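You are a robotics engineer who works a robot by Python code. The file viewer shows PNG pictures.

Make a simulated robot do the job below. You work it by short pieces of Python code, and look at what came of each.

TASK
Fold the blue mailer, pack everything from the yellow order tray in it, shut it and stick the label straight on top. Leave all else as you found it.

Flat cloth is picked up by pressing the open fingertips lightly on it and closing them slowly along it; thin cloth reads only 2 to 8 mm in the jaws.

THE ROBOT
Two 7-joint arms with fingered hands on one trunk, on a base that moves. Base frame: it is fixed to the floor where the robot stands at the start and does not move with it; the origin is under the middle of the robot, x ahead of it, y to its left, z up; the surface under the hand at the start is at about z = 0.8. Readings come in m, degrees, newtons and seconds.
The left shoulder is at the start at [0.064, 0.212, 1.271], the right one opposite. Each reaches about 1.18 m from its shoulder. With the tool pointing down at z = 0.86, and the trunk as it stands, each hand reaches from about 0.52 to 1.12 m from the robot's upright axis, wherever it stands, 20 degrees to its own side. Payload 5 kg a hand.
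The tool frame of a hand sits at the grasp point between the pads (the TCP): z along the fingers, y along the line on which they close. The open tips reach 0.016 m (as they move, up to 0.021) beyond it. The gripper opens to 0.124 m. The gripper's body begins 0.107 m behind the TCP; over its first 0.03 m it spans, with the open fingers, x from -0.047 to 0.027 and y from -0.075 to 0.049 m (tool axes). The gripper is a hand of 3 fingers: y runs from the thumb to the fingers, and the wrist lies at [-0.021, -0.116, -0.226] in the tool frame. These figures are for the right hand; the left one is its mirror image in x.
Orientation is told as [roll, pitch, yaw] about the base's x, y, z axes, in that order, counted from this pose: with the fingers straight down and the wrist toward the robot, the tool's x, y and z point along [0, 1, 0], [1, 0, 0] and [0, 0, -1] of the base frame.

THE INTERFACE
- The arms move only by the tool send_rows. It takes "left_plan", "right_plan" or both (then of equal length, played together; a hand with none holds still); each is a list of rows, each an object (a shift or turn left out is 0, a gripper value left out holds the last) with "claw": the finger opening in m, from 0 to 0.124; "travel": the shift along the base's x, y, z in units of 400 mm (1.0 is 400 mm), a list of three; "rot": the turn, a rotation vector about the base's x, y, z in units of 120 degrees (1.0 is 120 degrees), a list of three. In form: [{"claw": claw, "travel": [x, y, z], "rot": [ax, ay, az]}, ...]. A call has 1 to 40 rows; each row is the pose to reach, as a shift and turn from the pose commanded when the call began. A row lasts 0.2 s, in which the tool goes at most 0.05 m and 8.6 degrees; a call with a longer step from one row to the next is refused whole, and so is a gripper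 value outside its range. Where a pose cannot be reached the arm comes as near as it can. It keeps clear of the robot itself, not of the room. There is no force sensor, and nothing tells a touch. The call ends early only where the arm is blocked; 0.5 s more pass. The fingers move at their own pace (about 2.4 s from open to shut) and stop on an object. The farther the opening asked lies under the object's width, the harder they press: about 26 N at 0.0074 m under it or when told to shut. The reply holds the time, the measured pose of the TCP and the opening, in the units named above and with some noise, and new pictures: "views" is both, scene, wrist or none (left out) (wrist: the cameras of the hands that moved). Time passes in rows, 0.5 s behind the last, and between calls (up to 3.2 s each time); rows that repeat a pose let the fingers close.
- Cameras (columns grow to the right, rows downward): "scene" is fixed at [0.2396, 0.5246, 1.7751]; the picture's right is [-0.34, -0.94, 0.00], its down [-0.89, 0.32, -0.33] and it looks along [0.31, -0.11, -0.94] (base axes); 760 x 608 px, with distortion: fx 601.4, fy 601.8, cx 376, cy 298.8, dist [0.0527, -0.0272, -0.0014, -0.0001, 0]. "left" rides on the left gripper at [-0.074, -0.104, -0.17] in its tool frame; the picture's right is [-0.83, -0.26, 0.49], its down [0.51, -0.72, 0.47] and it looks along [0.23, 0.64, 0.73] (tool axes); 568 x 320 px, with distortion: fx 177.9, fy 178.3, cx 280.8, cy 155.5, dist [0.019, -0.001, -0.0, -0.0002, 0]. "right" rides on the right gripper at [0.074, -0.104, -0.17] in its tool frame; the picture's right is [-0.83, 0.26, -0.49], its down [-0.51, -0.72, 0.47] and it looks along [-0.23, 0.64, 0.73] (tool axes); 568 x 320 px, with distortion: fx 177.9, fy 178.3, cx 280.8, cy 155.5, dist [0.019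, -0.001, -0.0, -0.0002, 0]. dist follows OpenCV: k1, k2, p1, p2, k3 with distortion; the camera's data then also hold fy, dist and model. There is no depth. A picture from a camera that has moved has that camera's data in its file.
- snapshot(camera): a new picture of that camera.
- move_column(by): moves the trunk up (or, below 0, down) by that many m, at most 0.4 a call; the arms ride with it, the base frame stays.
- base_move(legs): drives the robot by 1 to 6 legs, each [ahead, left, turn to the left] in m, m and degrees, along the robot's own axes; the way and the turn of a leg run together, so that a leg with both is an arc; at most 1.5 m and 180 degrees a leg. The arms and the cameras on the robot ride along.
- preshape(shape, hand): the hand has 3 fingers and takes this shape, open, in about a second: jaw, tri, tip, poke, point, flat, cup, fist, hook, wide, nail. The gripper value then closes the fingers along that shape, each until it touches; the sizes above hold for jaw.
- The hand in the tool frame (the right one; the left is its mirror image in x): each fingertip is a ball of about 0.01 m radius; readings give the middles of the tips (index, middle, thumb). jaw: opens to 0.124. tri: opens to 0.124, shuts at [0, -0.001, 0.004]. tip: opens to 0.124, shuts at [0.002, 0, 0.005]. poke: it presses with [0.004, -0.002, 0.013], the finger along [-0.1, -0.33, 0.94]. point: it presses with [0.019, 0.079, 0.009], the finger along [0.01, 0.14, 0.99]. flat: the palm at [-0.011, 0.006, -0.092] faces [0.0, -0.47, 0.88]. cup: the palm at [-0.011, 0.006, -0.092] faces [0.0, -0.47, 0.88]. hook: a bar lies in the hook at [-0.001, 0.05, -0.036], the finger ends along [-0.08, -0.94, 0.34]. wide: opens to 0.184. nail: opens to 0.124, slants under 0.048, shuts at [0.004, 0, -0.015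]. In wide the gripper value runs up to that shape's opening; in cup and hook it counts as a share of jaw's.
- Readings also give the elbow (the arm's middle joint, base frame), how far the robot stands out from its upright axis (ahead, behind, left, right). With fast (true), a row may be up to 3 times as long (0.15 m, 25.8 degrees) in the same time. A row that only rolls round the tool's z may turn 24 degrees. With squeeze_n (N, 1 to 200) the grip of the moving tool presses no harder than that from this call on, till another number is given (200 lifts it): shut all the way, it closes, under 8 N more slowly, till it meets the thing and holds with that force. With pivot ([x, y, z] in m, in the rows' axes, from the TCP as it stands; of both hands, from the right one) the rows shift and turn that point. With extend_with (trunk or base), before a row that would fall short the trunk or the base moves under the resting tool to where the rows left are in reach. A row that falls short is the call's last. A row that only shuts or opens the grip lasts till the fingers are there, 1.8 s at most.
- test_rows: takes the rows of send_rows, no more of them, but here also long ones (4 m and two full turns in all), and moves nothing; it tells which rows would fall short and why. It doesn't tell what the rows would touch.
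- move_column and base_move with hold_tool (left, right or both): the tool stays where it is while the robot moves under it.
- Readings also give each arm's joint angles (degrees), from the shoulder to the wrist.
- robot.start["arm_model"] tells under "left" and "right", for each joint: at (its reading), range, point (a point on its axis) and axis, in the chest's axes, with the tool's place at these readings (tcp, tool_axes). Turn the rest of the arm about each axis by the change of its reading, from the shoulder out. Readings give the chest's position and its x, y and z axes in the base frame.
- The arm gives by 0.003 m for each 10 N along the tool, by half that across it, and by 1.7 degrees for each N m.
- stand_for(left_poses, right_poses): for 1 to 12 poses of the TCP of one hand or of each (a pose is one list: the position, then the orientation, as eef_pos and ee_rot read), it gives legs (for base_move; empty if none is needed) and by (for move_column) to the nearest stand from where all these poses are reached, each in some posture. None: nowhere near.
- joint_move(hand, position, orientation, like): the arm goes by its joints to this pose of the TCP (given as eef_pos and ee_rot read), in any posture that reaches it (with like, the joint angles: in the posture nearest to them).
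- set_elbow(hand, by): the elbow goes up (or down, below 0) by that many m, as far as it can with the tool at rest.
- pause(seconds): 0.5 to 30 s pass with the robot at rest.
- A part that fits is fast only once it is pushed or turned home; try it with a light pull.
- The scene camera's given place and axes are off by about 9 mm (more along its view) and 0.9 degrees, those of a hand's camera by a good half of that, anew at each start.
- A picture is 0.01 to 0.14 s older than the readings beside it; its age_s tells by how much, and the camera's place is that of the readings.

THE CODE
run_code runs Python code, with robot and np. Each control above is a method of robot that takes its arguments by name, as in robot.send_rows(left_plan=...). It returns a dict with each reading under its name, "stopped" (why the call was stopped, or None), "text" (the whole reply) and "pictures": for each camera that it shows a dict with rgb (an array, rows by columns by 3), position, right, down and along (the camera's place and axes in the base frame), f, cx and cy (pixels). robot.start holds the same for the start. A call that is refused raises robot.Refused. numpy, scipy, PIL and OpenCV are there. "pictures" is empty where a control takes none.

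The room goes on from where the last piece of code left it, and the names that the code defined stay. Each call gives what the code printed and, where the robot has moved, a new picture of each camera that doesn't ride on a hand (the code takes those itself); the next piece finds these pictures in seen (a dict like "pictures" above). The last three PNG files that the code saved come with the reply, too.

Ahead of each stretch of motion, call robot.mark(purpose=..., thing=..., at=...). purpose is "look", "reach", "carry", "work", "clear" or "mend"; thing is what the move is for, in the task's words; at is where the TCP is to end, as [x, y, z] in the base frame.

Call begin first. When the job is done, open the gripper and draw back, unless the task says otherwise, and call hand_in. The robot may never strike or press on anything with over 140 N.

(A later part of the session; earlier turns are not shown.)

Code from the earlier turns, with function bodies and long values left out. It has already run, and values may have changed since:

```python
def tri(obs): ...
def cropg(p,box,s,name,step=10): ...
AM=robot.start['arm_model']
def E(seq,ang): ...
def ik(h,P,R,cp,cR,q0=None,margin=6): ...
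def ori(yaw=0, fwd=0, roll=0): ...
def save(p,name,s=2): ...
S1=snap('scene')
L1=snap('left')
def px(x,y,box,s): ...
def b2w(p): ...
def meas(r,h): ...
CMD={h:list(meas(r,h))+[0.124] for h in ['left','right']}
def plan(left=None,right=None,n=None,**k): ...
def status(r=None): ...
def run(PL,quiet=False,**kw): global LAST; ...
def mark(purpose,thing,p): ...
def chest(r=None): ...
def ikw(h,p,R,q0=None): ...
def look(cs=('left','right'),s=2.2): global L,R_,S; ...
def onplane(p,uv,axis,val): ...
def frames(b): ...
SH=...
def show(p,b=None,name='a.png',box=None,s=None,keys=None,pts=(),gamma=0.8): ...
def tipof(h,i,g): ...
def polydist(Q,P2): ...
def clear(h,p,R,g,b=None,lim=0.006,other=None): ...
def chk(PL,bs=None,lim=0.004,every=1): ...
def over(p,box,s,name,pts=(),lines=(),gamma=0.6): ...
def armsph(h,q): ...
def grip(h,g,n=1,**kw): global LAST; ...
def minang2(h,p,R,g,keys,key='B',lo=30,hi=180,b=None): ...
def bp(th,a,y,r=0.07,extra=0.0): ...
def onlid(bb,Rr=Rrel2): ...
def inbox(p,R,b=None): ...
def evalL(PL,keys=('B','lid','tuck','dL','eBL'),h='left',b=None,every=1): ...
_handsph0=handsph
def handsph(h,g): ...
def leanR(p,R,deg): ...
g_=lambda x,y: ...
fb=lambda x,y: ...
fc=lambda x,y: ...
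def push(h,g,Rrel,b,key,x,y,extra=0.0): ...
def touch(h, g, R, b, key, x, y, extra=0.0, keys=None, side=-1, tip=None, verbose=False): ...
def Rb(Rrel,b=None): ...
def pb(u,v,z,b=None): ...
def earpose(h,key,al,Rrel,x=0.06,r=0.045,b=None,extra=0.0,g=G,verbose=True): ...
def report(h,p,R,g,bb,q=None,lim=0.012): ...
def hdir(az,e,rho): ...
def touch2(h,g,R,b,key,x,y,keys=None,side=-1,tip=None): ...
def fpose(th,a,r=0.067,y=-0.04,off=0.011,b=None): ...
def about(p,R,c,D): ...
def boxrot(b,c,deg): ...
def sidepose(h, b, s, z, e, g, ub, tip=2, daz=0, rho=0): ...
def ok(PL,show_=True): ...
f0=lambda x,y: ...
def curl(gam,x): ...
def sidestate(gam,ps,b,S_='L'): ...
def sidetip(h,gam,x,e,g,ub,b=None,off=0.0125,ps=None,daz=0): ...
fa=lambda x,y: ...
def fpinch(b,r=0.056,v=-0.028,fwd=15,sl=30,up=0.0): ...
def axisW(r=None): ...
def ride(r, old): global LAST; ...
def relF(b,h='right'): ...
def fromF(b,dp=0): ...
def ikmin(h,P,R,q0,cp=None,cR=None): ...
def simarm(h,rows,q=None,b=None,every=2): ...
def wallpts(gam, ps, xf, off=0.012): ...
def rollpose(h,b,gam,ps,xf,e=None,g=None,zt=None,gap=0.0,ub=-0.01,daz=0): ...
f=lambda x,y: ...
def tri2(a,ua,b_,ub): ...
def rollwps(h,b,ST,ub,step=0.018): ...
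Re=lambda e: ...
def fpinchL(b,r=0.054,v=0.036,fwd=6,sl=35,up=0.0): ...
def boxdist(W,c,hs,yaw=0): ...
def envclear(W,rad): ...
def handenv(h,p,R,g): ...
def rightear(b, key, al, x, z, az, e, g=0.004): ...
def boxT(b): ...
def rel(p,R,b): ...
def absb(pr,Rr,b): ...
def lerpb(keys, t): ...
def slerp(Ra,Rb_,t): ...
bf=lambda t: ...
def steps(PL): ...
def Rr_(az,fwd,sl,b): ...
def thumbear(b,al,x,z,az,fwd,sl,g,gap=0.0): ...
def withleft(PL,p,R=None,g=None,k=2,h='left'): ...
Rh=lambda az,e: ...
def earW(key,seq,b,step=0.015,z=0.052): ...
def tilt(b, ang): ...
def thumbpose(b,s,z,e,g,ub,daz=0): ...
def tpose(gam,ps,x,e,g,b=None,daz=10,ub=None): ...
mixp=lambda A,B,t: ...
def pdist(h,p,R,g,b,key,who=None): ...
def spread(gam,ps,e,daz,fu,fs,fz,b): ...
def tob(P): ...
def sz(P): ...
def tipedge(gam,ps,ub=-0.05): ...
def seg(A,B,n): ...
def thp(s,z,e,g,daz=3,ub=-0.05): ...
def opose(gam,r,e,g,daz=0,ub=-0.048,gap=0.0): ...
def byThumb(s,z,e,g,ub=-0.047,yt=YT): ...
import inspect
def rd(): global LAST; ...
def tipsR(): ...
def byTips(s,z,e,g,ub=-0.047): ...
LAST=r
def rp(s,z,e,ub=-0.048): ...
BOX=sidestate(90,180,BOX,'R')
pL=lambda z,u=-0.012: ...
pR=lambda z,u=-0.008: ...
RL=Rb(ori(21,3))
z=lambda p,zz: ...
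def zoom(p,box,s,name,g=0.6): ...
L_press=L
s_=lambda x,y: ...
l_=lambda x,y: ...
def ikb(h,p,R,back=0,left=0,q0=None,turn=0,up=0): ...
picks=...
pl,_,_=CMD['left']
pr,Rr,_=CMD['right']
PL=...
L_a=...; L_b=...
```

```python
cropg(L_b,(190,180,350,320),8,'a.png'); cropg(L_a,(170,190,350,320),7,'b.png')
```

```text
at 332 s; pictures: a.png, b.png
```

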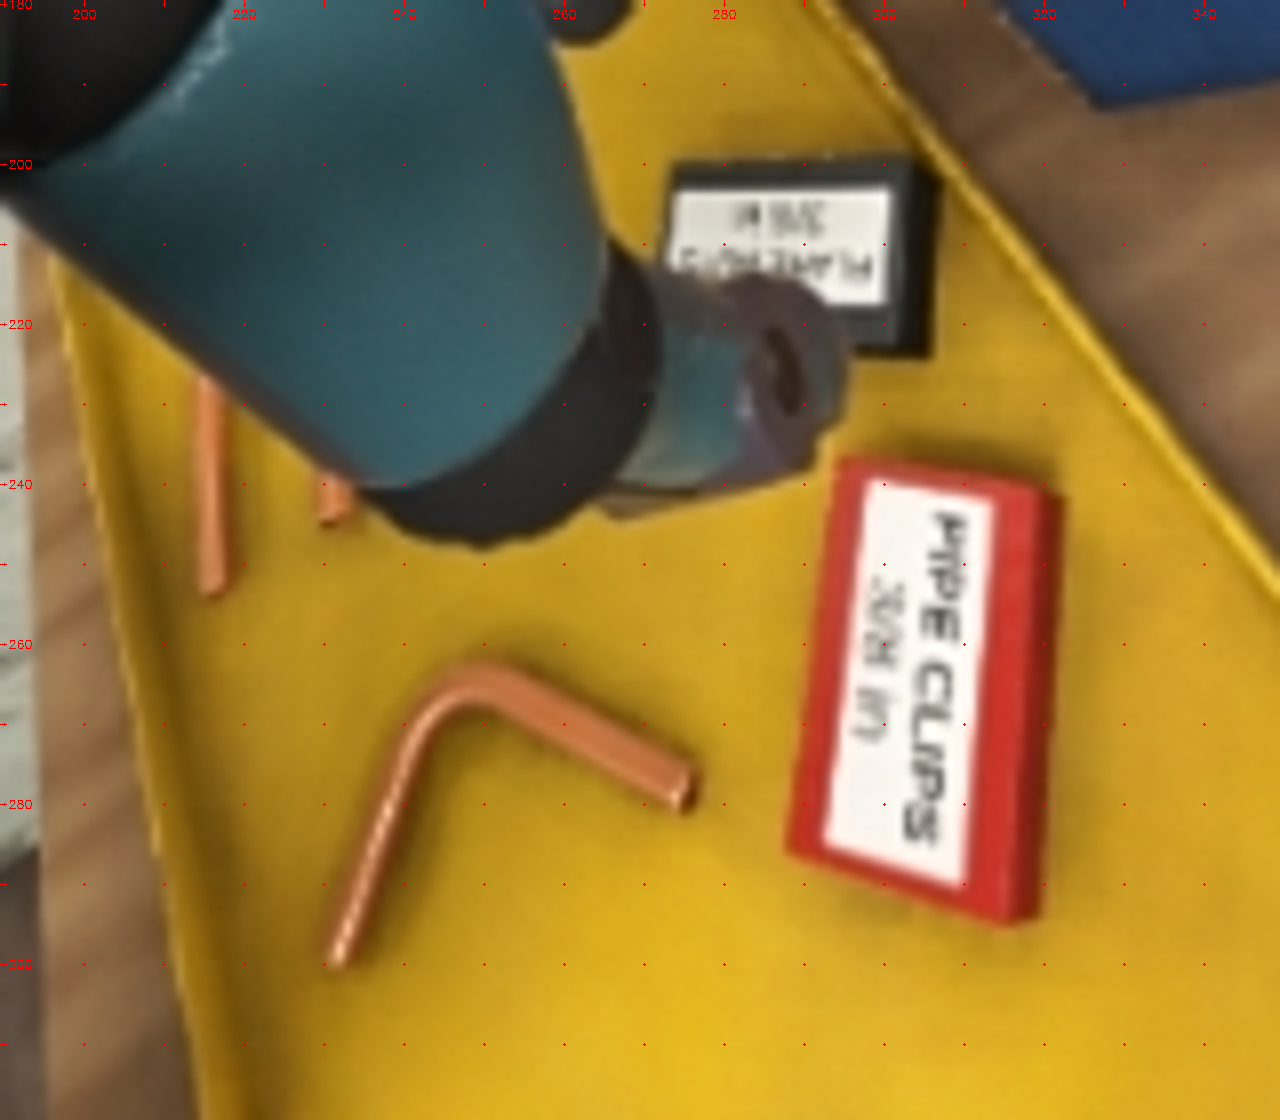

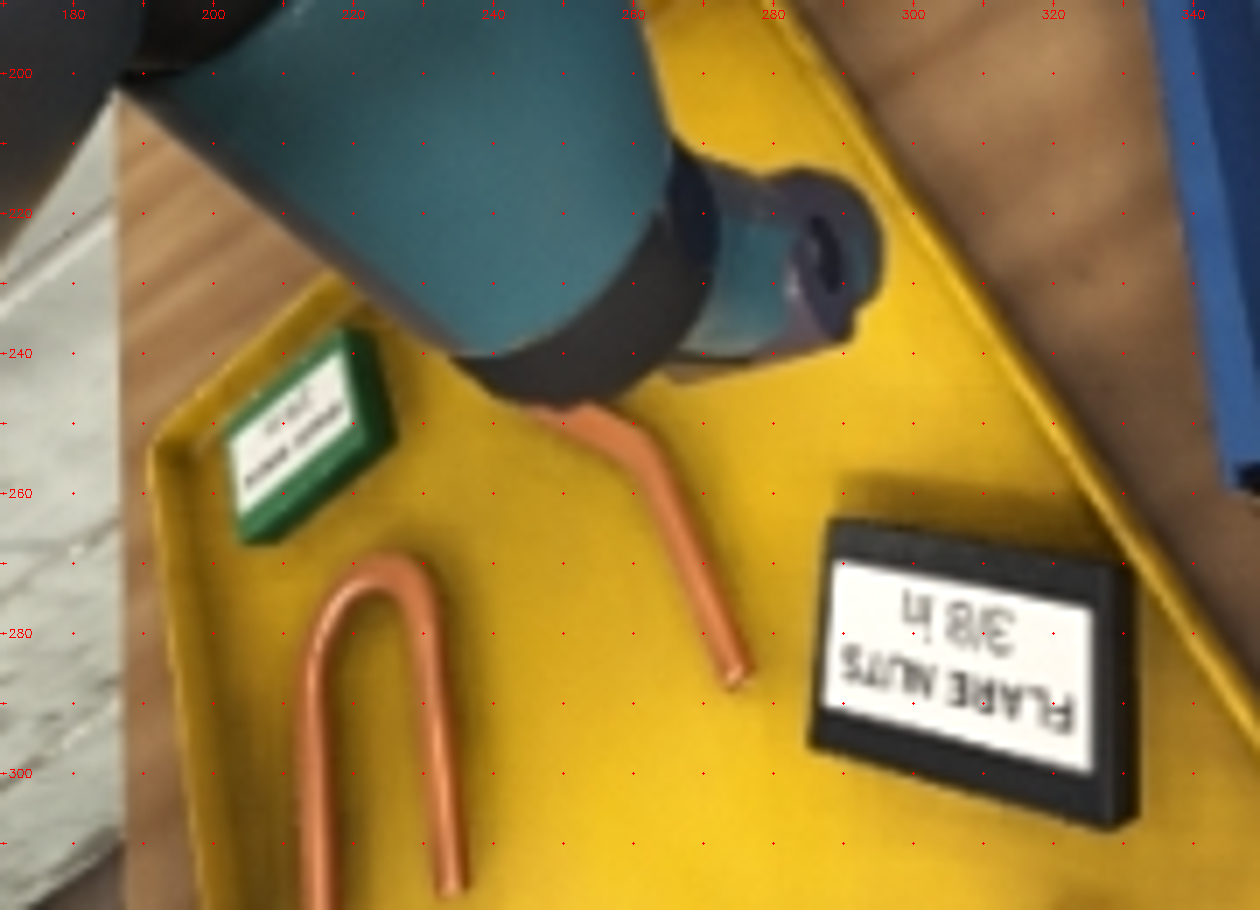

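```python
a_=lambda x,y:px(x,y,(170,190,350,320),7); b_=lambda x,y:px(x,y,(190,180,350,320),8)
def T3(obs):
    X,res=tri(obs); return b2w(X).round(4),[r.tolist() for r in res]
print('black TL',T3([(L_a,a_(829,517)),(L_b,b_(672,160)),(L_press,l_(718,592))]))
print('black TR',T3([(L_a,a_(1114,561)),(L_b,b_(912,154)),(L_press,l_(975,680))]))
print('black BR',T3([(L_a,a_(1113,832)),(L_b,b_(896,357))]))
print('black BL',T3([(L_a,a_(806,748)),(L_press,l_(641,860))]))
print('black BR foot',T3([(L_a,a_(1140,815)),(L_b,b_(932,359))]))
print('U end R',T3([(L_a,a_(451,893)),(L_b,b_(336,520)),(L1,px(345,575,(205,40,325,140),10))]))
print('off end',T3([(L_a,a_(736,682)),(L_press,l_(615,768)),(L1,px(552,412,(205,40,325,140),10))]))
print('green c1',T3([(L_a,a_(347,323)),(L_press,l_(335,323))]))
print('green c3',T3([(L_a,a_(240,545)),(L_press,l_(192,548))]))
for zz in (0.022,0.026):
    P=np.array([onplane(L_b,b_(*c),2,zz) for c in [(836,455),(1040,484),(1008,925),(785,852)]]); print('red',zz,P.round(3).tolist(),P.mean(0).round(4),[round(np.linalg.norm(P[i]-P[i-1]),4) for i in range(4)],[round(np.degrees(np.arctan2(*(P[i]-P[i-1])[1::-1])),1) for i in range(4)])
    P=np.array([onplane(L_a,a_(*c),2,zz) for c in [(829,517),(1114,561),(1113,832),(806,748)]]); print('black',zz,P.round(3).tolist(),P.mean(0).round(4),[round(np.linalg.norm(P[i]-P[i-1]),4) for i in range(4)],[round(np.degrees(np.arctan2(*(P[i]-P[i-1])[1::-1])),1) for i in range(4)])
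    P=np.array([onplane(L_a,a_(*c),2,zz-0.003) for c in [(347,323),(362,440),(240,545),(222,428)]]); print('green',zz-0.003,P.round(3).tolist(),P.mean(0).round(4),[round(np.linalg.norm(P[i]-P[i-1]),4) for i in range(4)],[round(np.degrees(np.arctan2(*(P[i]-P[i-1])[1::-1])),1) for i in range(4)])
print('red foot',onplane(L_b,b_(1038,917),2,0.003).round(3),onplane(L_b,b_(1064,495),2,0.003).round(3))
print('L',[onplane(L_b,b_(*c),2,0.008).round(3).tolist() for c in [(688,790),(520,695),(465,685),(420,730),(338,965)]])
print('U',[onplane(L_a,a_(*c),2,0.008).round(3).tolist() for c in [(451,893),(425,620),(385,570),(320,660)]],onplane(L_b,b_(212,597),2,0.008).round(3),onplane(L_b,b_(336,522),2,0.008).round(3))
print('off',[onplane(L_a,a_(*c),2,0.008).round(3).tolist() for c in [(736,682),(640,452),(580,418)]])
print('grey',[onplane(S1,s_(*c),2,0.024).round(3).tolist() for c in [(68,1036),(180,1152),(0,1105)]],[onplane(L1,px(*c,(205,40,325,140),10),2,0.024).round(3).tolist() for c in [(497,738),(590,812),(420,815),(510,885)]])
```

```text
black TL (array([0.1624, 0.4162, 0.026 ]), [[0.2, -0.3], [-0.0, 0.1], [-0.2, 0.2]])
black TR (array([0.1242, 0.3585, 0.0263]), [[-0.3, -0.1], [-0.2, -0.3], [0.6, 0.7]])
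black BR (array([0.0871, 0.3861, 0.0209]), [[-0.3, 0.1], [0.2, -0.1]])
black BL (array([0.1267, 0.4439, 0.0219]), [[-0.1, -0.5], [-0.1, 0.6]])
black BR foot (array([0.0874, 0.383 , 0.0073]), [[0.2, -0.1], [-0.2, 0.0]])
U end R (array([0.1462, 0.5641, 0.0014]), [[0.1, -1.3], [-0.6, 1.2], [0.3, -0.2]])
off end (array([0.1494, 0.4681, 0.0021]), [[-0.5, -0.3], [0.4, 0.5], [0.0, -0.1]])
green c1 (array([0.2909, 0.5522, 0.0235]), [[-0.0, -0.0], [-0.0, 0.1]])
green c3 (array([0.2517, 0.6079, 0.0198]), [[0.0, -0.6], [-0.2, 0.6]])
red 0.022 [[0.076, 0.409, 0.022], [0.048, 0.37, 0.022], [-0.011, 0.416, 0.022], [0.017, 0.454, 0.022]] [0.0324 0.4124 0.022 ] [np.float64(0.074), np.float64(0.0481), np.float64(0.0746), np.float64(0.0475)] [np.float64(-37.2), np.float64(-126.4), np.float64(142.4), np.float64(52.9)]
black 0.022 [[0.163, 0.418, 0.022], [0.125, 0.359, 0.022], [0.087, 0.385, 0.022], [0.126, 0.444, 0.022]] [0.1252 0.4018 0.022 ] [np.float64(0.0449), np.float64(0.0706), np.float64(0.0456), np.float64(0.0705)] [np.float64(-34.6), np.float64(-123.1), np.float64(145.3), np.float64(56.3)]
green 0.019 [[0.294, 0.556, 0.019], [0.256, 0.557, 0.019], [0.251, 0.609, 0.019], [0.29, 0.613, 0.019]] [0.2726 0.5837 0.019 ] [np.float64(0.0569), np.float64(0.038), np.float64(0.0522), np.float64(0.0389)] [np.float64(-85.9), np.float64(178.7), np.float64(95.1), np.float64(5.8)]
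red 0.026 [[0.075, 0.408, 0.026], [0.047, 0.37, 0.026], [-0.012, 0.414, 0.026], [0.017, 0.452, 0.026]] [0.0316 0.4109 0.026 ] [np.float64(0.0731), np.float64(0.0475), np.float64(0.0737), np.float64(0.0469)] [np.float64(-37.2), np.float64(-126.4), np.float64(142.4), np.float64(52.9)]
black 0.026 [[0.162, 0.417, 0.026], [0.124, 0.358, 0.026], [0.087, 0.384, 0.026], [0.126, 0.442, 0.026]] [0.1246 0.4002 0.026 ] [np.float64(0.0444), np.float64(0.0697), np.float64(0.0451), np.float64(0.0696)] [np.float64(-34.6), np.float64(-123.1), np.float64(145.3), np.float64(56.3)]
green 0.023 [[0.291, 0.553, 0.023], [0.254, 0.553, 0.023], [0.249, 0.605, 0.023], [0.287, 0.609, 0.023]] [0.2702 0.5799 0.023 ] [np.float64(0.0562), np.float64(0.0376), np.float64(0.0515), np.float64(0.0384)] [np.float64(-85.9), np.float64(178.7), np.float64(95.1), np.float64(5.8)]
red foot [-0.011  0.417  0.003] [0.048 0.371 0.003]
L [[0.04, 0.478, 0.008], [0.077, 0.514, 0.008], [0.086, 0.528, 0.008], [0.084, 0.544, 0.008], [0.05, 0.579, 0.008]]
U [[0.143, 0.559, 0.008], [0.204, 0.554, 0.008], [0.222, 0.565, 0.008], [0.211, 0.593, 0.008]] [0.148 0.603 0.008] [0.144 0.557 0.008]
off [[0.147, 0.464, 0.008], [0.208, 0.472, 0.008], [0.226, 0.488, 0.008]]
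grey [[-0.027, 0.503, 0.024], [-0.084, 0.485, 0.024], [-0.035, 0.531, 0.024]] [[-0.034, 0.515, 0.024], [-0.088, 0.495, 0.024], [-0.043, 0.546, 0.024], [-0.095, 0.524, 0.024]]
at 332 s; pictures: none, as the robot has not moved
```

```python
for zz in (0.018,0.024):
    print(zz,'right rim',[onplane(L_a,a_(*c),2,zz).round(3).tolist() for c in [(790,20),(1260,745)]],[onplane(L_b,b_(*c),2,zz).round(3).tolist() for c in [(822,0),(1280,590)]])
    print('  left rim',[onplane(L_a,a_(*c),2,zz).round(3).tolist() for c in [(155,445),(205,900)]],[onplane(L_b,b_(*c),2,zz).round(3).tolist() for c in [(55,280),(207,1110)]],'far',[onplane(L_a,a_(*c),2,zz).round(3).tolist() for c in [(325,280)]],[onplane(L_press,l_(*c),2,zz).round(3).tolist() for c in [(135,465),(510,120)]])
print('corner',T3([(L_a,a_(153,445)),(L_press,l_(135,467)),(L1,px(138,487,(205,40,325,140),10))]))
print('floor line far',[onplane(L_press,l_(*c),2,0.003).round(3).tolist() for c in [(350,310),(548,148)]],[onplane(L_a,a_(*c),2,0.003).round(3).tolist() for c in [(195,452),(235,900)]])
BOX.update(eFR=90,eBR=90,F=88)
for nm,p,R,g in [('black',pb(0.010,0.078,0.02),Rb(ori(0,0)),0.058),('red',pb(0.003,-0.085,0.02),Rb(ori(0,0)),0.086),('red2',pb(0.006,-0.085,0.02),Rb(ori(0,3)),0.084)]:
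    print(nm,clear('left',p,R,g,BOX,0.015,CMD['right']),ikw('left',p,R)[:3])
    for zz in (0.05,0.08,0.11): print('   ',clear('left',z(p,zz),R,g,BOX,0.012))
```

```text
0.018 right rim [[0.288, 0.373, 0.018], [0.087, 0.351, 0.018]] [[0.181, 0.36, 0.018], [0.01, 0.34, 0.018]]
  left rim [[0.301, 0.644, 0.018], [0.172, 0.631, 0.018]] [[0.276, 0.643, 0.018], [0.038, 0.613, 0.018]] far [[0.314, 0.563, 0.018]] [[0.294, 0.648, 0.018], [0.326, 0.488, 0.018]]
0.024 right rim [[0.284, 0.371, 0.024], [0.087, 0.35, 0.024]] [[0.176, 0.359, 0.024], [0.009, 0.339, 0.024]]
  left rim [[0.297, 0.637, 0.024], [0.17, 0.625, 0.024]] [[0.27, 0.637, 0.024], [0.036, 0.607, 0.024]] far [[0.31, 0.558, 0.024]] [[0.288, 0.637, 0.024], [0.32, 0.481, 0.024]]
corner (array([0.2993, 0.6496, 0.0145]), [[-0.1, 2.1], [1.4, -2.1], [-0.5, -0.3]])
floor line far [[0.311, 0.574, 0.003], [0.321, 0.487, 0.003]] [[0.299, 0.643, 0.003], [0.172, 0.637, 0.003]]
black {'base': ('middle', 3), 'B': ('middle', -1), 'lid': ('middle', 8), 'table': ('middle', 5)} (array([ 80.,  39., -70.,  98.,  38., -63.,  45.]), np.float64(0.0), np.float64(0.0))
    {'B': ('middle', 1), 'lid': ('middle', 0)}
    {'B': ('middle', 12), 'lid': ('middle', 1)}
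    {'lid': ('middle', 1)}
red {'base': ('middle', 3), 'F': ('thumb', 14), 'B': ('middle', 0), 'lid': ('middle', 9), 'table': ('middle', 5)} (array([ 84.,  27., -79., 100.,  32., -71.,  60.]), np.float64(0.0), np.float64(0.0))
    {'B': ('middle', 2), 'lid': ('middle', 0)}
    {'B': ('middle', 8), 'lid': ('middle', 1)}
    {'lid': ('middle', 2)}
red2 {'base': ('thumb', 1), 'F': ('thumb', 13), 'B': ('middle', -1), 'lid': ('middle', 6), 'table': ('thumb', 3)} (array([ 81.,  27., -77., 101.,  27., -70.,  60.]), np.float64(0.0), np.float64(0.0))
    {'B': ('middle', 2), 'lid': ('middle', 0)}
    {'B': ('middle', 9), 'lid': ('middle', 1)}
    {'lid': ('middle', 2)}
at 332 s; pictures: none, as the robot has not moved
```

```python
ITEMS={'black':dict(c=(0.125,0.401),az=-34,du=0.045,dv=0.070,h=0.024),'red':dict(c=(0.032,0.412),az=-37,du=0.074,dv=0.047,h=0.024),'green':dict(c=(0.271,0.582),az=3,du=0.038,dv=0.054,h=0.022)}
def rect(c,az,du,dv,zz):
    M=E('z',az); return np.array([np.r_[c[:2],zz]+M@[a*du/2,b*dv/2,0] for a,b in [(1,1),(1,-1),(-1,-1),(-1,1),(1,1)]])
def P3(c,zz,az=0,side=0,fw=0): return np.r_[c[0],c[1],zz]+E('z',az)@[fw,side,0]
Rk=ori(-34,0); pk=P3((0.125,0.401),0.020,-34,side=0.003)
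PL=plan(left=[(z(pk,0.11)+[-0.008,-0.008,0],ori(-30,0),0.06),(z(pk,0.065),Rk,0.060)])
print(len(PL['left'])); chk(PL,lim=0.012); print(clear('left',pk,Rk,0.06,BOX,0.02))
if ok(PL):
    mark('reach','flare nuts carton',pk); r=run(PL); look(())
```

```text
5
{'table': ('middle', 5)}
every row is in reach
["left joints allow a turn about the tool's z of: [190.0, -80.0]"]
t 334.0 stopped None
left pos [0.1249 0.4039 0.0628] err mm [-1.8  0.5 -2.2] rot err [-0.1 -0.3 -0.1] w 0.0597 q [60.9, 56.8, -44.7, 110.5, 52.9, -60.6, 18.9] elbow [-0.26  0.81  0.26]
   tips [[0.1525, 0.3753, 0.058], [0.1659, 0.3951, 0.0578], [0.0918, 0.4275, 0.0596]]
right pos [-0.0591 -0.1098  0.1704] err mm [-1.3 -0.5  0.3] rot err [-0.1 -0.3  0.4] w 0.0585 q [33.7, 58.3, -6.6, 117.9, 94.0, -58.5, -35.7] elbow [-0.57 -0.37  0.22]
   tips [[-0.0405, -0.075, 0.1794], [-0.0206, -0.0902, 0.1796], [-0.0821, -0.1383, 0.1535]]
at 334 s; pictures: scene
```

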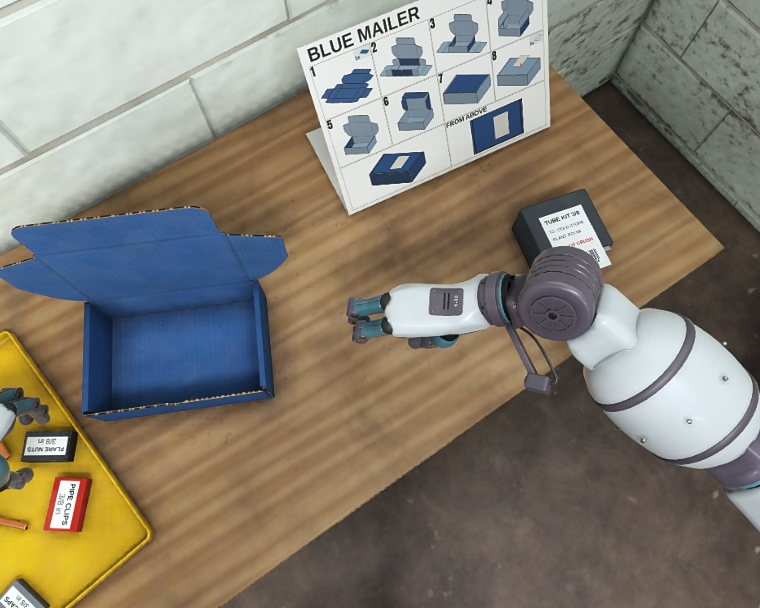

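```python
def showit(p,name='l.png',box=(140,100,420,320),extra=(),pts=()):
    over(p,box,1300/(box[2]-box[0]),name,pts,[rect(I['c'],I['az'],I['du'],I['dv'],I['h']) for I in ITEMS.values()]+list(extra),0.9)
showit(L,pts=[pk+Rk@tipof('left',i,0.06) for i in range(3)])
```

```text
at 334 s; pictures: l.png
```

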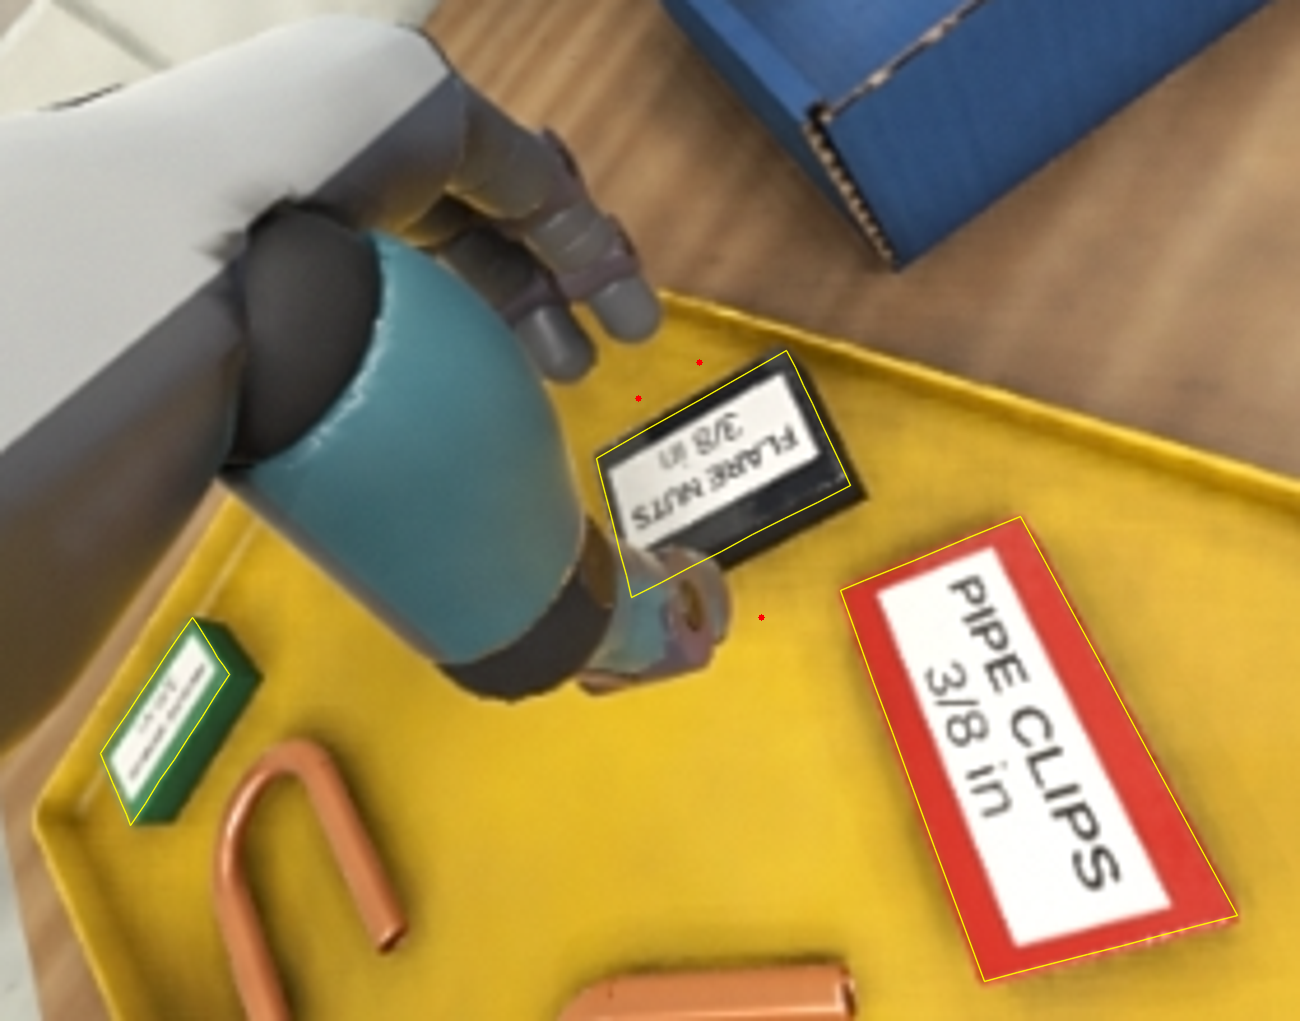

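```python
def grab(p,R,g,thing,sq=12,n=3):
    p0=CMD['left'][0]; ts={2:[0.65,1],3:[0.5,0.85,1],4:[0.4,0.72,0.92,1]}[n]
    PL={'left':[(p0+(p-p0)*t,slerp(CMD['left'][1],R,min(1,t*1.5)),CMD['left'][2]+(g-CMD['left'][2])*min(1,t*2)) for t in ts]}
    mark('reach',thing,p); r=run(PL,quiet=True)
    if r['stopped']: return None
    print('err',((meas(r,'left')[0]-p)*1000).round(1))
    r=grip('left',0.0,squeeze_n=sq); return r['left_gripper_width']
def carrypath(q,Rq,zc=0.125):
    p,R,g=CMD['left']; d=q-p; d[2]=0; dn=d/np.linalg.norm(d)
    # the left wall is crossed at full height
    return plan(left=[(p+[0,0,0.012],R,g,0.015),(p+[0,0,0.05],R,g,0.03),(z(p+dn*0.012,zc-0.02),slerp(R,Rq,0.1),g),(z(p+dn*0.04,zc),slerp(R,Rq,0.25),g),(z(q-dn*0.02,zc),Rq,g),(z(q,zc-0.025),Rq,g,0.035),(q+[0,0,0.018],Rq,g,0.03),(q,Rq,g,0.011)])
def itemclear(PL,pts,b=None):
    # pts in the tool frame
    M=frames(BOX if b is None else b); best=(9,)
    for i,(p,R,g) in enumerate(PL['left']):
        W=p+np.array(pts)@R.T
        for k in SH:
            if k=='base': continue
            d=polydist((W-M[k][:3,3])@M[k][:3,:3],SH[k]).min()
            if d<best[0]: best=(d,k,i)
    return round(best[0]*1000),best[1:]
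def cartonpts(du,dv,zb=0.018,zt=-0.005):
    return [(x,y,zz) for x in np.linspace(-dv/2,dv/2,7) for y in np.linspace(-du/2,du/2,7) for zz in (zb,zt)]
w=grab(pk,Rk,0.06,'flare nuts carton')
qk=pb(-0.001,0.078,0.0195); Rq=Rb(ori(0,0)); qk[2]=0.0195
PL=carrypath(qk,Rq); print(len(PL['left']),itemclear(PL,cartonpts(0.045,0.076))); chk({'left':[(p,R,0.045) for p,R,g in PL['left']]},lim=0.0025); steps(PL)
if w and 0.038<w<0.05 and ok(PL):
    mark('carry','flare nuts carton',qk); r=run(PL); look(()); show(L,BOX,'l.png',box=(140,60,500,320))
```

```text
["left joints allow a turn about the tool's z of: [190.0, -90.0]"]
err [-0.6 -0.4  0.1]
grip left 0.0494 [[-0.0079, 0.0323, 0.0053], [0.0161, 0.0323, 0.0047], [-0.0003, -0.0373, 0.0039]] 335.8 None
12 (9, ('iL', 10))
left max step 0.0383 2.1
every row is in reach
["left joints allow a turn about the tool's z of: [200.0, -130.0]"]
t 338.7 stopped None
left pos [0.1666 0.2275 0.024 ] err mm [-1.  -1.1  4.5] rot err [-0.4 -0.3 -0.2] w 0.0386 q [67.8, 35.3, -53.3, 100.2, 33.7, -69.1, 35.6] elbow [-0.18  0.66  0.19]
   tips [[0.1867, 0.2088, 0.0204], [0.1983, 0.2303, 0.019], [0.137, 0.242, 0.0196]]
right pos [-0.0594 -0.109   0.1681] err mm [-1.7  0.3 -2. ] rot err [-0.1 -0.3  0.4] w 0.0585 q [33.7, 58.3, -6.6, 117.9, 94.0, -58.5, -35.8] elbow [-0.57 -0.37  0.22]
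   tips [[-0.0409, -0.0742, 0.1771], [-0.0209, -0.0894, 0.1773], [-0.0824, -0.1375, 0.1512]]
at 339 s; pictures: scene, l.png
```

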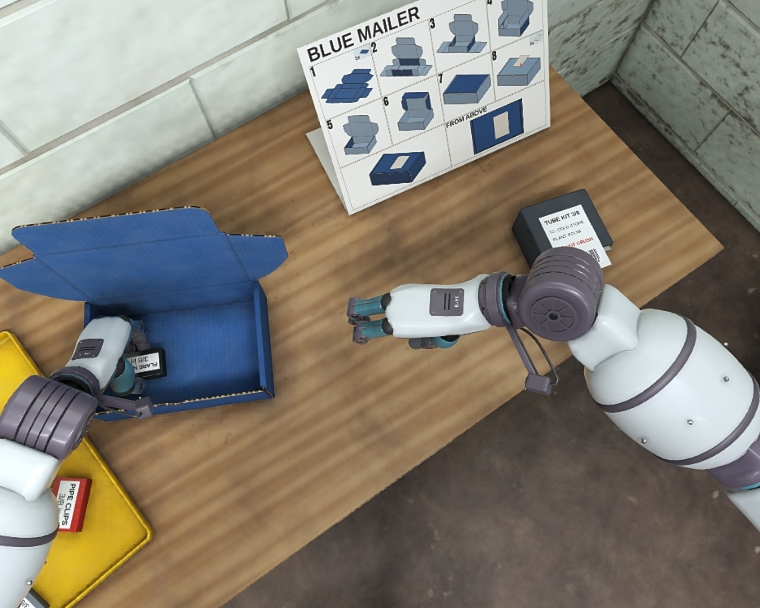

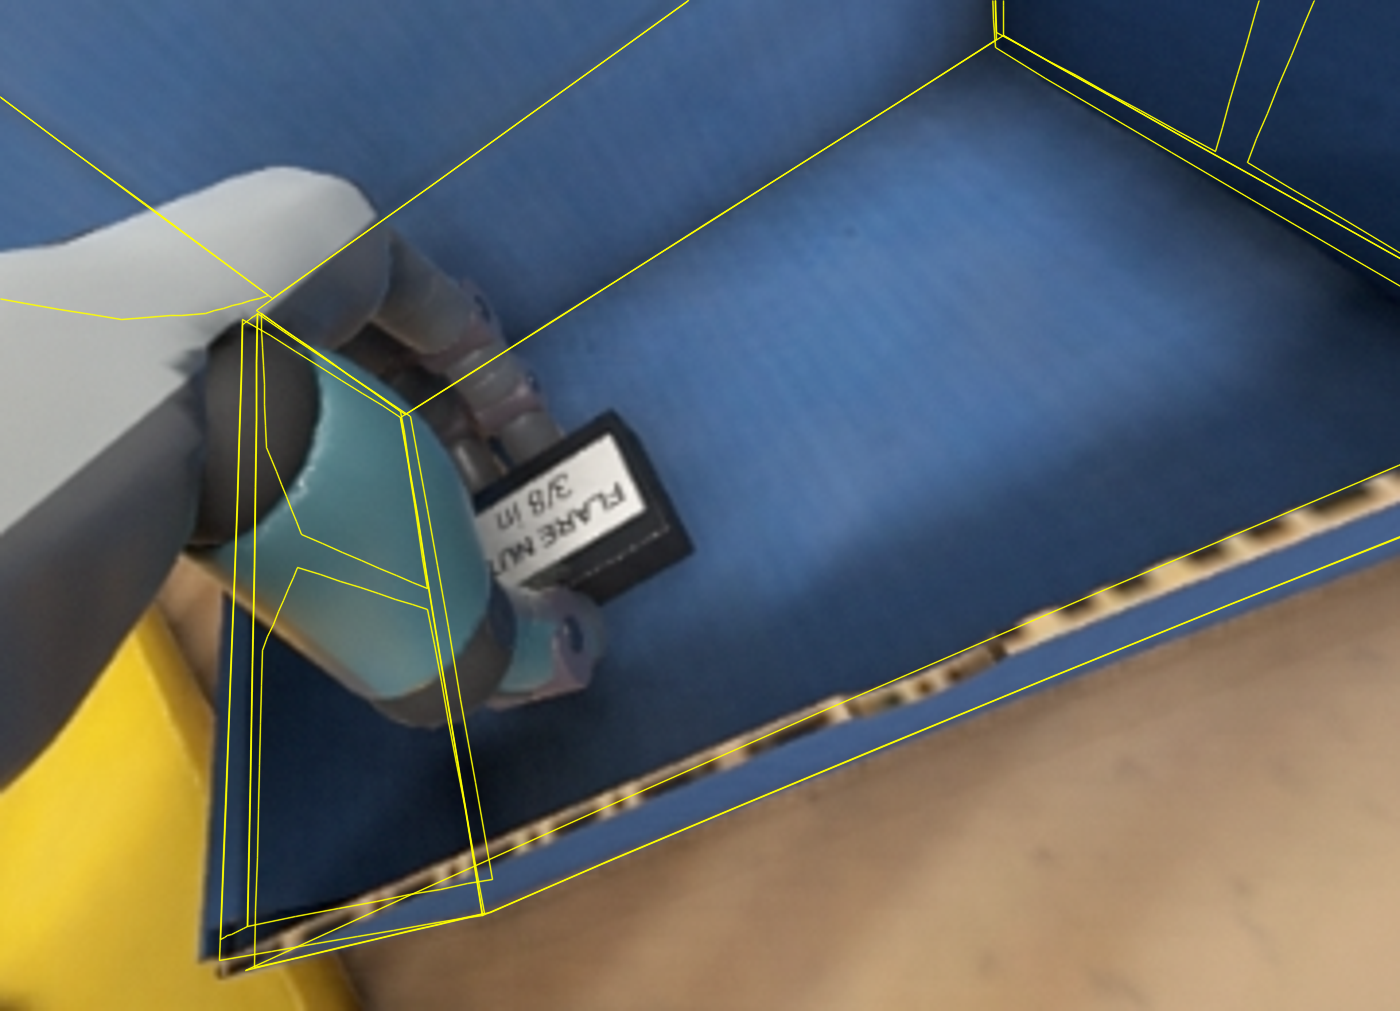

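```python
def leavepath(g1,p2,R2,g2,zc=0.115,zpre=0.065,dz0=0.002):
    p,R,g=CMD['left']; d=p2-p; d[2]=0; dn=d/np.linalg.norm(d); w=LAST['left_gripper_width']
    pm=z(p,max(p[2],meas(LAST,'left')[0][2]-0.001))
    rows=[(pm,R,g1),(pm+[0,0,dz0],R,g1)]
    old=CMD['left']; CMD['left']=list(rows[-1])
    PL=plan(left=[(pm+[0,0,0.03],R,g1,0.028),(z(p,zc-0.02),R,g1),(z(p+dn*0.025,zc),slerp(R,R2,0.05),g1),(z(p2-dn*0.03,zc-0.003),R2,g2),(z(p2,zpre+0.015),R2,g2),(z(p2,zpre),R2,g2,0.03)])
    CMD['left']=old
    PL['left']=rows+PL['left']; return PL
Rr_=ori(-37,0); pr_=P3((0.032,0.412),0.020,-37,side=-0.002)
PL=leavepath(0.056,pr_,Rr_,0.088); print(len(PL['left'])); steps(PL); chk(PL,lim=0.004)
if ok(PL):
    mark('reach','pipe clips carton',pr_); r=run(PL); look(()); del ITEMS['black']
    showit(L,pts=[pr_+Rr_@tipof('left',i,0.088) for i in range(3)],box=(100,100,420,320)); L_c=L
    show(S,BOX,'s.png',box=(0,260,300,608),keys=['F'])
```

```text
11
left max step 0.0389 2.5
every row is in reach
["left joints allow a turn about the tool's z of: [200.0, -80.0]"]
t 341.3 stopped None
left pos [0.0303 0.4107 0.0654] err mm [-0.5  0.3  0.4] rot err [ 0.2 -0.3 -0.3] w 0.0848 q [54.4, 65.4, -44.8, 123.6, 50.8, -57.6, 24.8] elbow [-0.31  0.85  0.29]
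   tips [[0.0672, 0.3716, 0.06], [0.083, 0.3913, 0.0613], [-0.0134, 0.4442, 0.0619]]
right pos [-0.0586 -0.1089  0.169 ] err mm [-0.8  0.4 -1.1] rot err [-0.  -0.2  0.4] w 0.0585 q [33.7, 58.3, -6.6, 117.9, 94.0, -58.5, -35.7] elbow [-0.57 -0.37  0.22]
   tips [[-0.04, -0.0741, 0.178], [-0.0201, -0.0893, 0.1782], [-0.0816, -0.1374, 0.1521]]
at 341 s; pictures: scene, l.png, s.png
```

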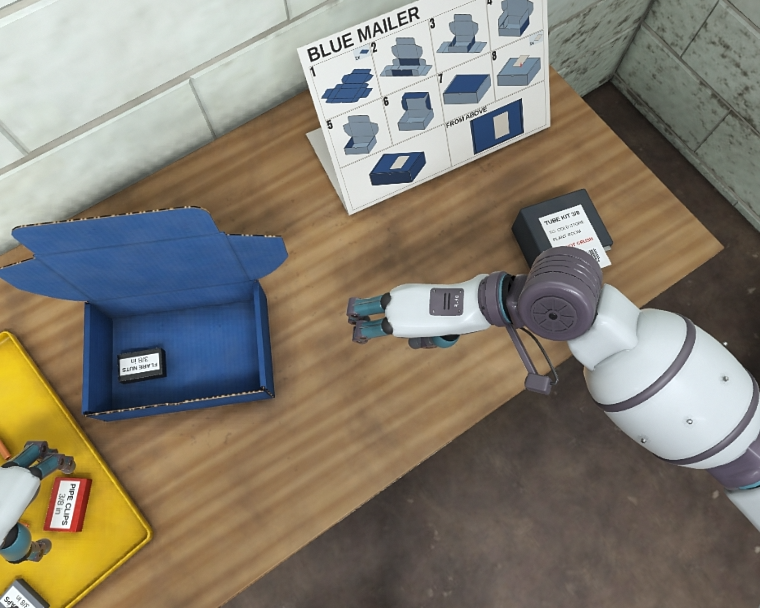

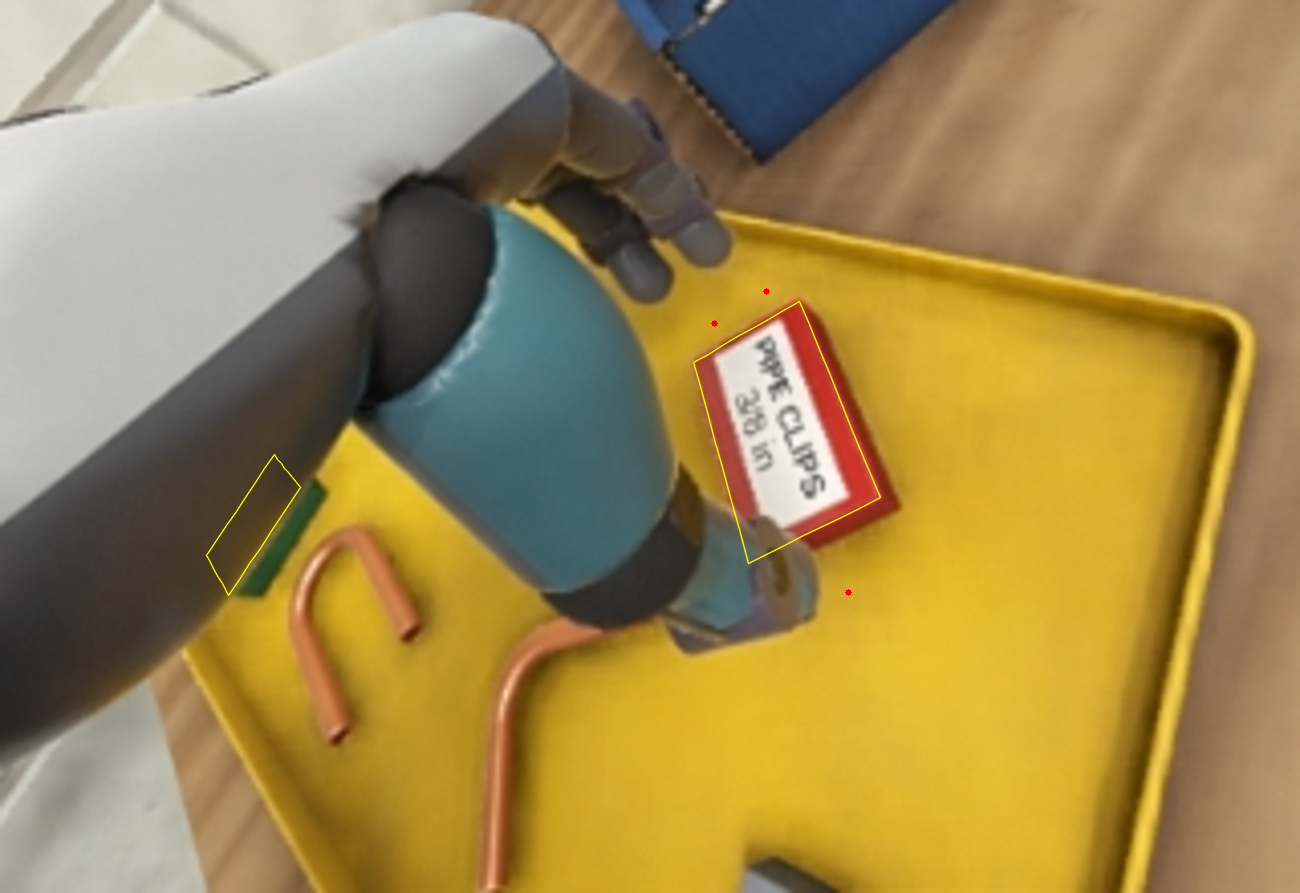

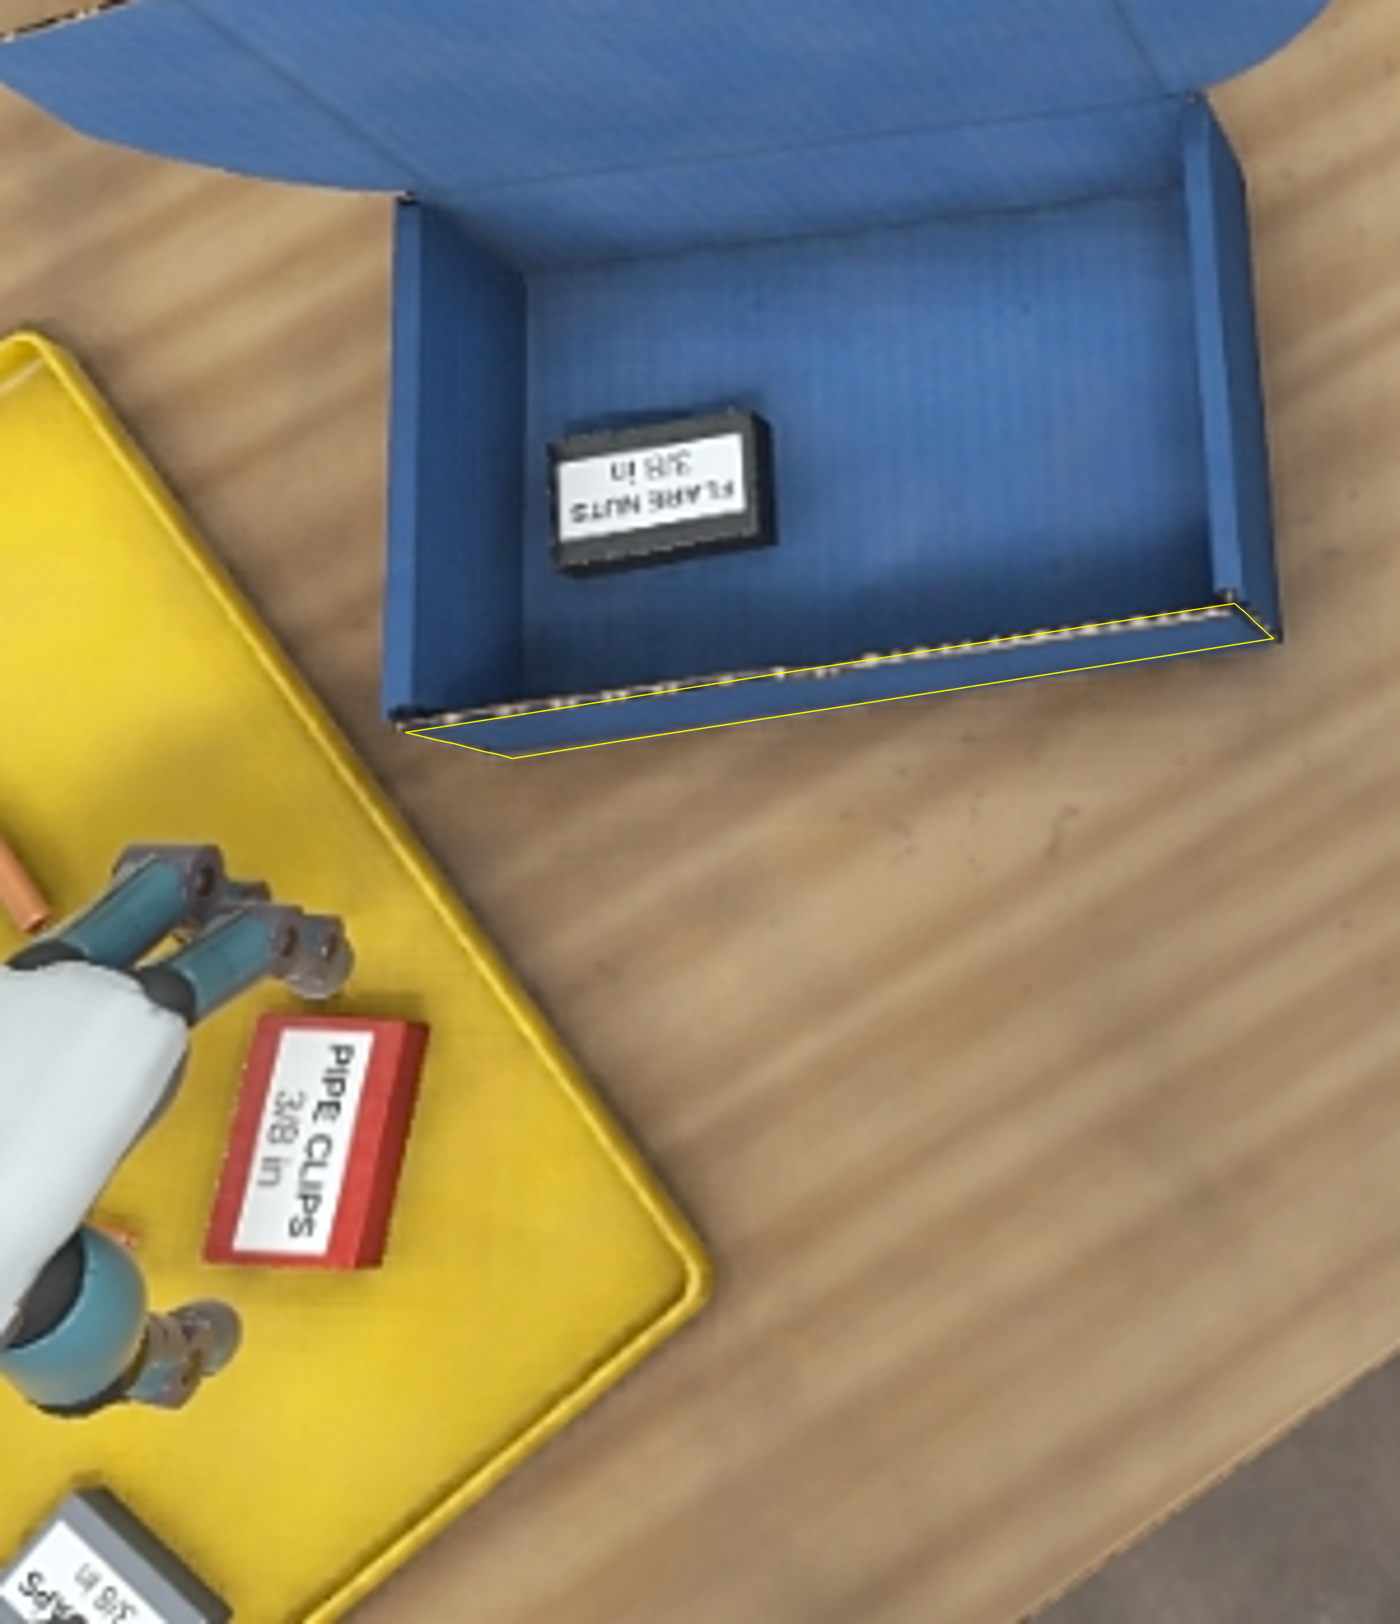

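```python
def grab(p,R,g,thing,sq=12,n=3,nc=2):
    p0=CMD['left'][0]; ts={2:[0.65,1],3:[0.5,0.85,1],4:[0.4,0.72,0.92,1]}[n]
    PL={'left':[(p0+(p-p0)*t,slerp(CMD['left'][1],R,min(1,t*1.5)),CMD['left'][2]+(g-CMD['left'][2])*min(1,t*2)) for t in ts]}
    mark('reach',thing,p); r=run(PL,quiet=True)
    if r['stopped']: return None
    print('err',((meas(r,'left')[0]-p)*1000).round(1))
    r=grip('left',0.0,n=nc,squeeze_n=sq); return r['left_gripper_width']
w=grab(pr_,Rr_,0.088,'pipe clips carton',sq=14,nc=4)
qk=z(pb(-0.005,-0.087,0),0.0195); Rq=Rb(ori(0,0))
PL=carrypath(qk,Rq); print(len(PL['left']),itemclear(PL,cartonpts(0.075,0.052))); chk({'left':[(p,R,0.074) for p,R,g in PL['left']]},lim=0.0025); steps(PL)
print(clear('left',qk,Rq,0.084,BOX,0.03,CMD['right']))
if w and 0.066<w<0.078 and ok(PL):
    mark('carry','pipe clips carton',qk); r=run(PL); look(()); show(L,BOX,'l.png',box=(140,60,500,320))
cropg(L_c,(140,200,330,320),7,'a.png')
```

```text
["left joints allow a turn about the tool's z of: [200.0, -80.0]"]
err [-0.2  1.  -0.3]
grip left 0.0686 [[-0.0086, 0.0431, 0.0049], [0.0163, 0.0443, 0.0056], [0.0012, -0.0463, 0.0041]] 344.7 None
16 (12, ('iR', 14))
left max step 0.0384 1.9
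{'base': ('middle', 3), 'F': ('thumb', 6), 'B': ('middle', 8), 'lid': ('middle', 16), 'eBR': ('index', 22), 'eFR': ('thumb', 23), 'oR': ('index', 24), 'sR': ('index', 17), 'iR': ('index', 17), 'table': ('middle', 5)}
every row is in reach
["left joints allow a turn about the tool's z of: [210.0, -60.0]"]
t 348.4 stopped None
left pos [0.0933 0.0814 0.0186] err mm [-0.4  0.4 -0.9] rot err [ 0.2 -0.2 -0.1] w 0.068 q [69.4, 22.6, -60.7, 101.4, 23.4, -78.0, 46.7] elbow [-0.16  0.56  0.16]
   tips [[0.1281, 0.0548, 0.0133], [0.1413, 0.0769, 0.014], [0.0524, 0.101, 0.015]]
right pos [-0.0588 -0.1089  0.1689] err mm [-1.   0.5 -1.2] rot err [-0.  -0.2  0.4] w 0.0585 q [33.7, 58.3, -6.6, 117.9, 94.0, -58.5, -35.8] elbow [-0.57 -0.37  0.22]
   tips [[-0.0402, -0.074, 0.1779], [-0.0202, -0.0893, 0.1781], [-0.0818, -0.1374, 0.152]]
at 348 s; pictures: scene, l.png, a.png
```

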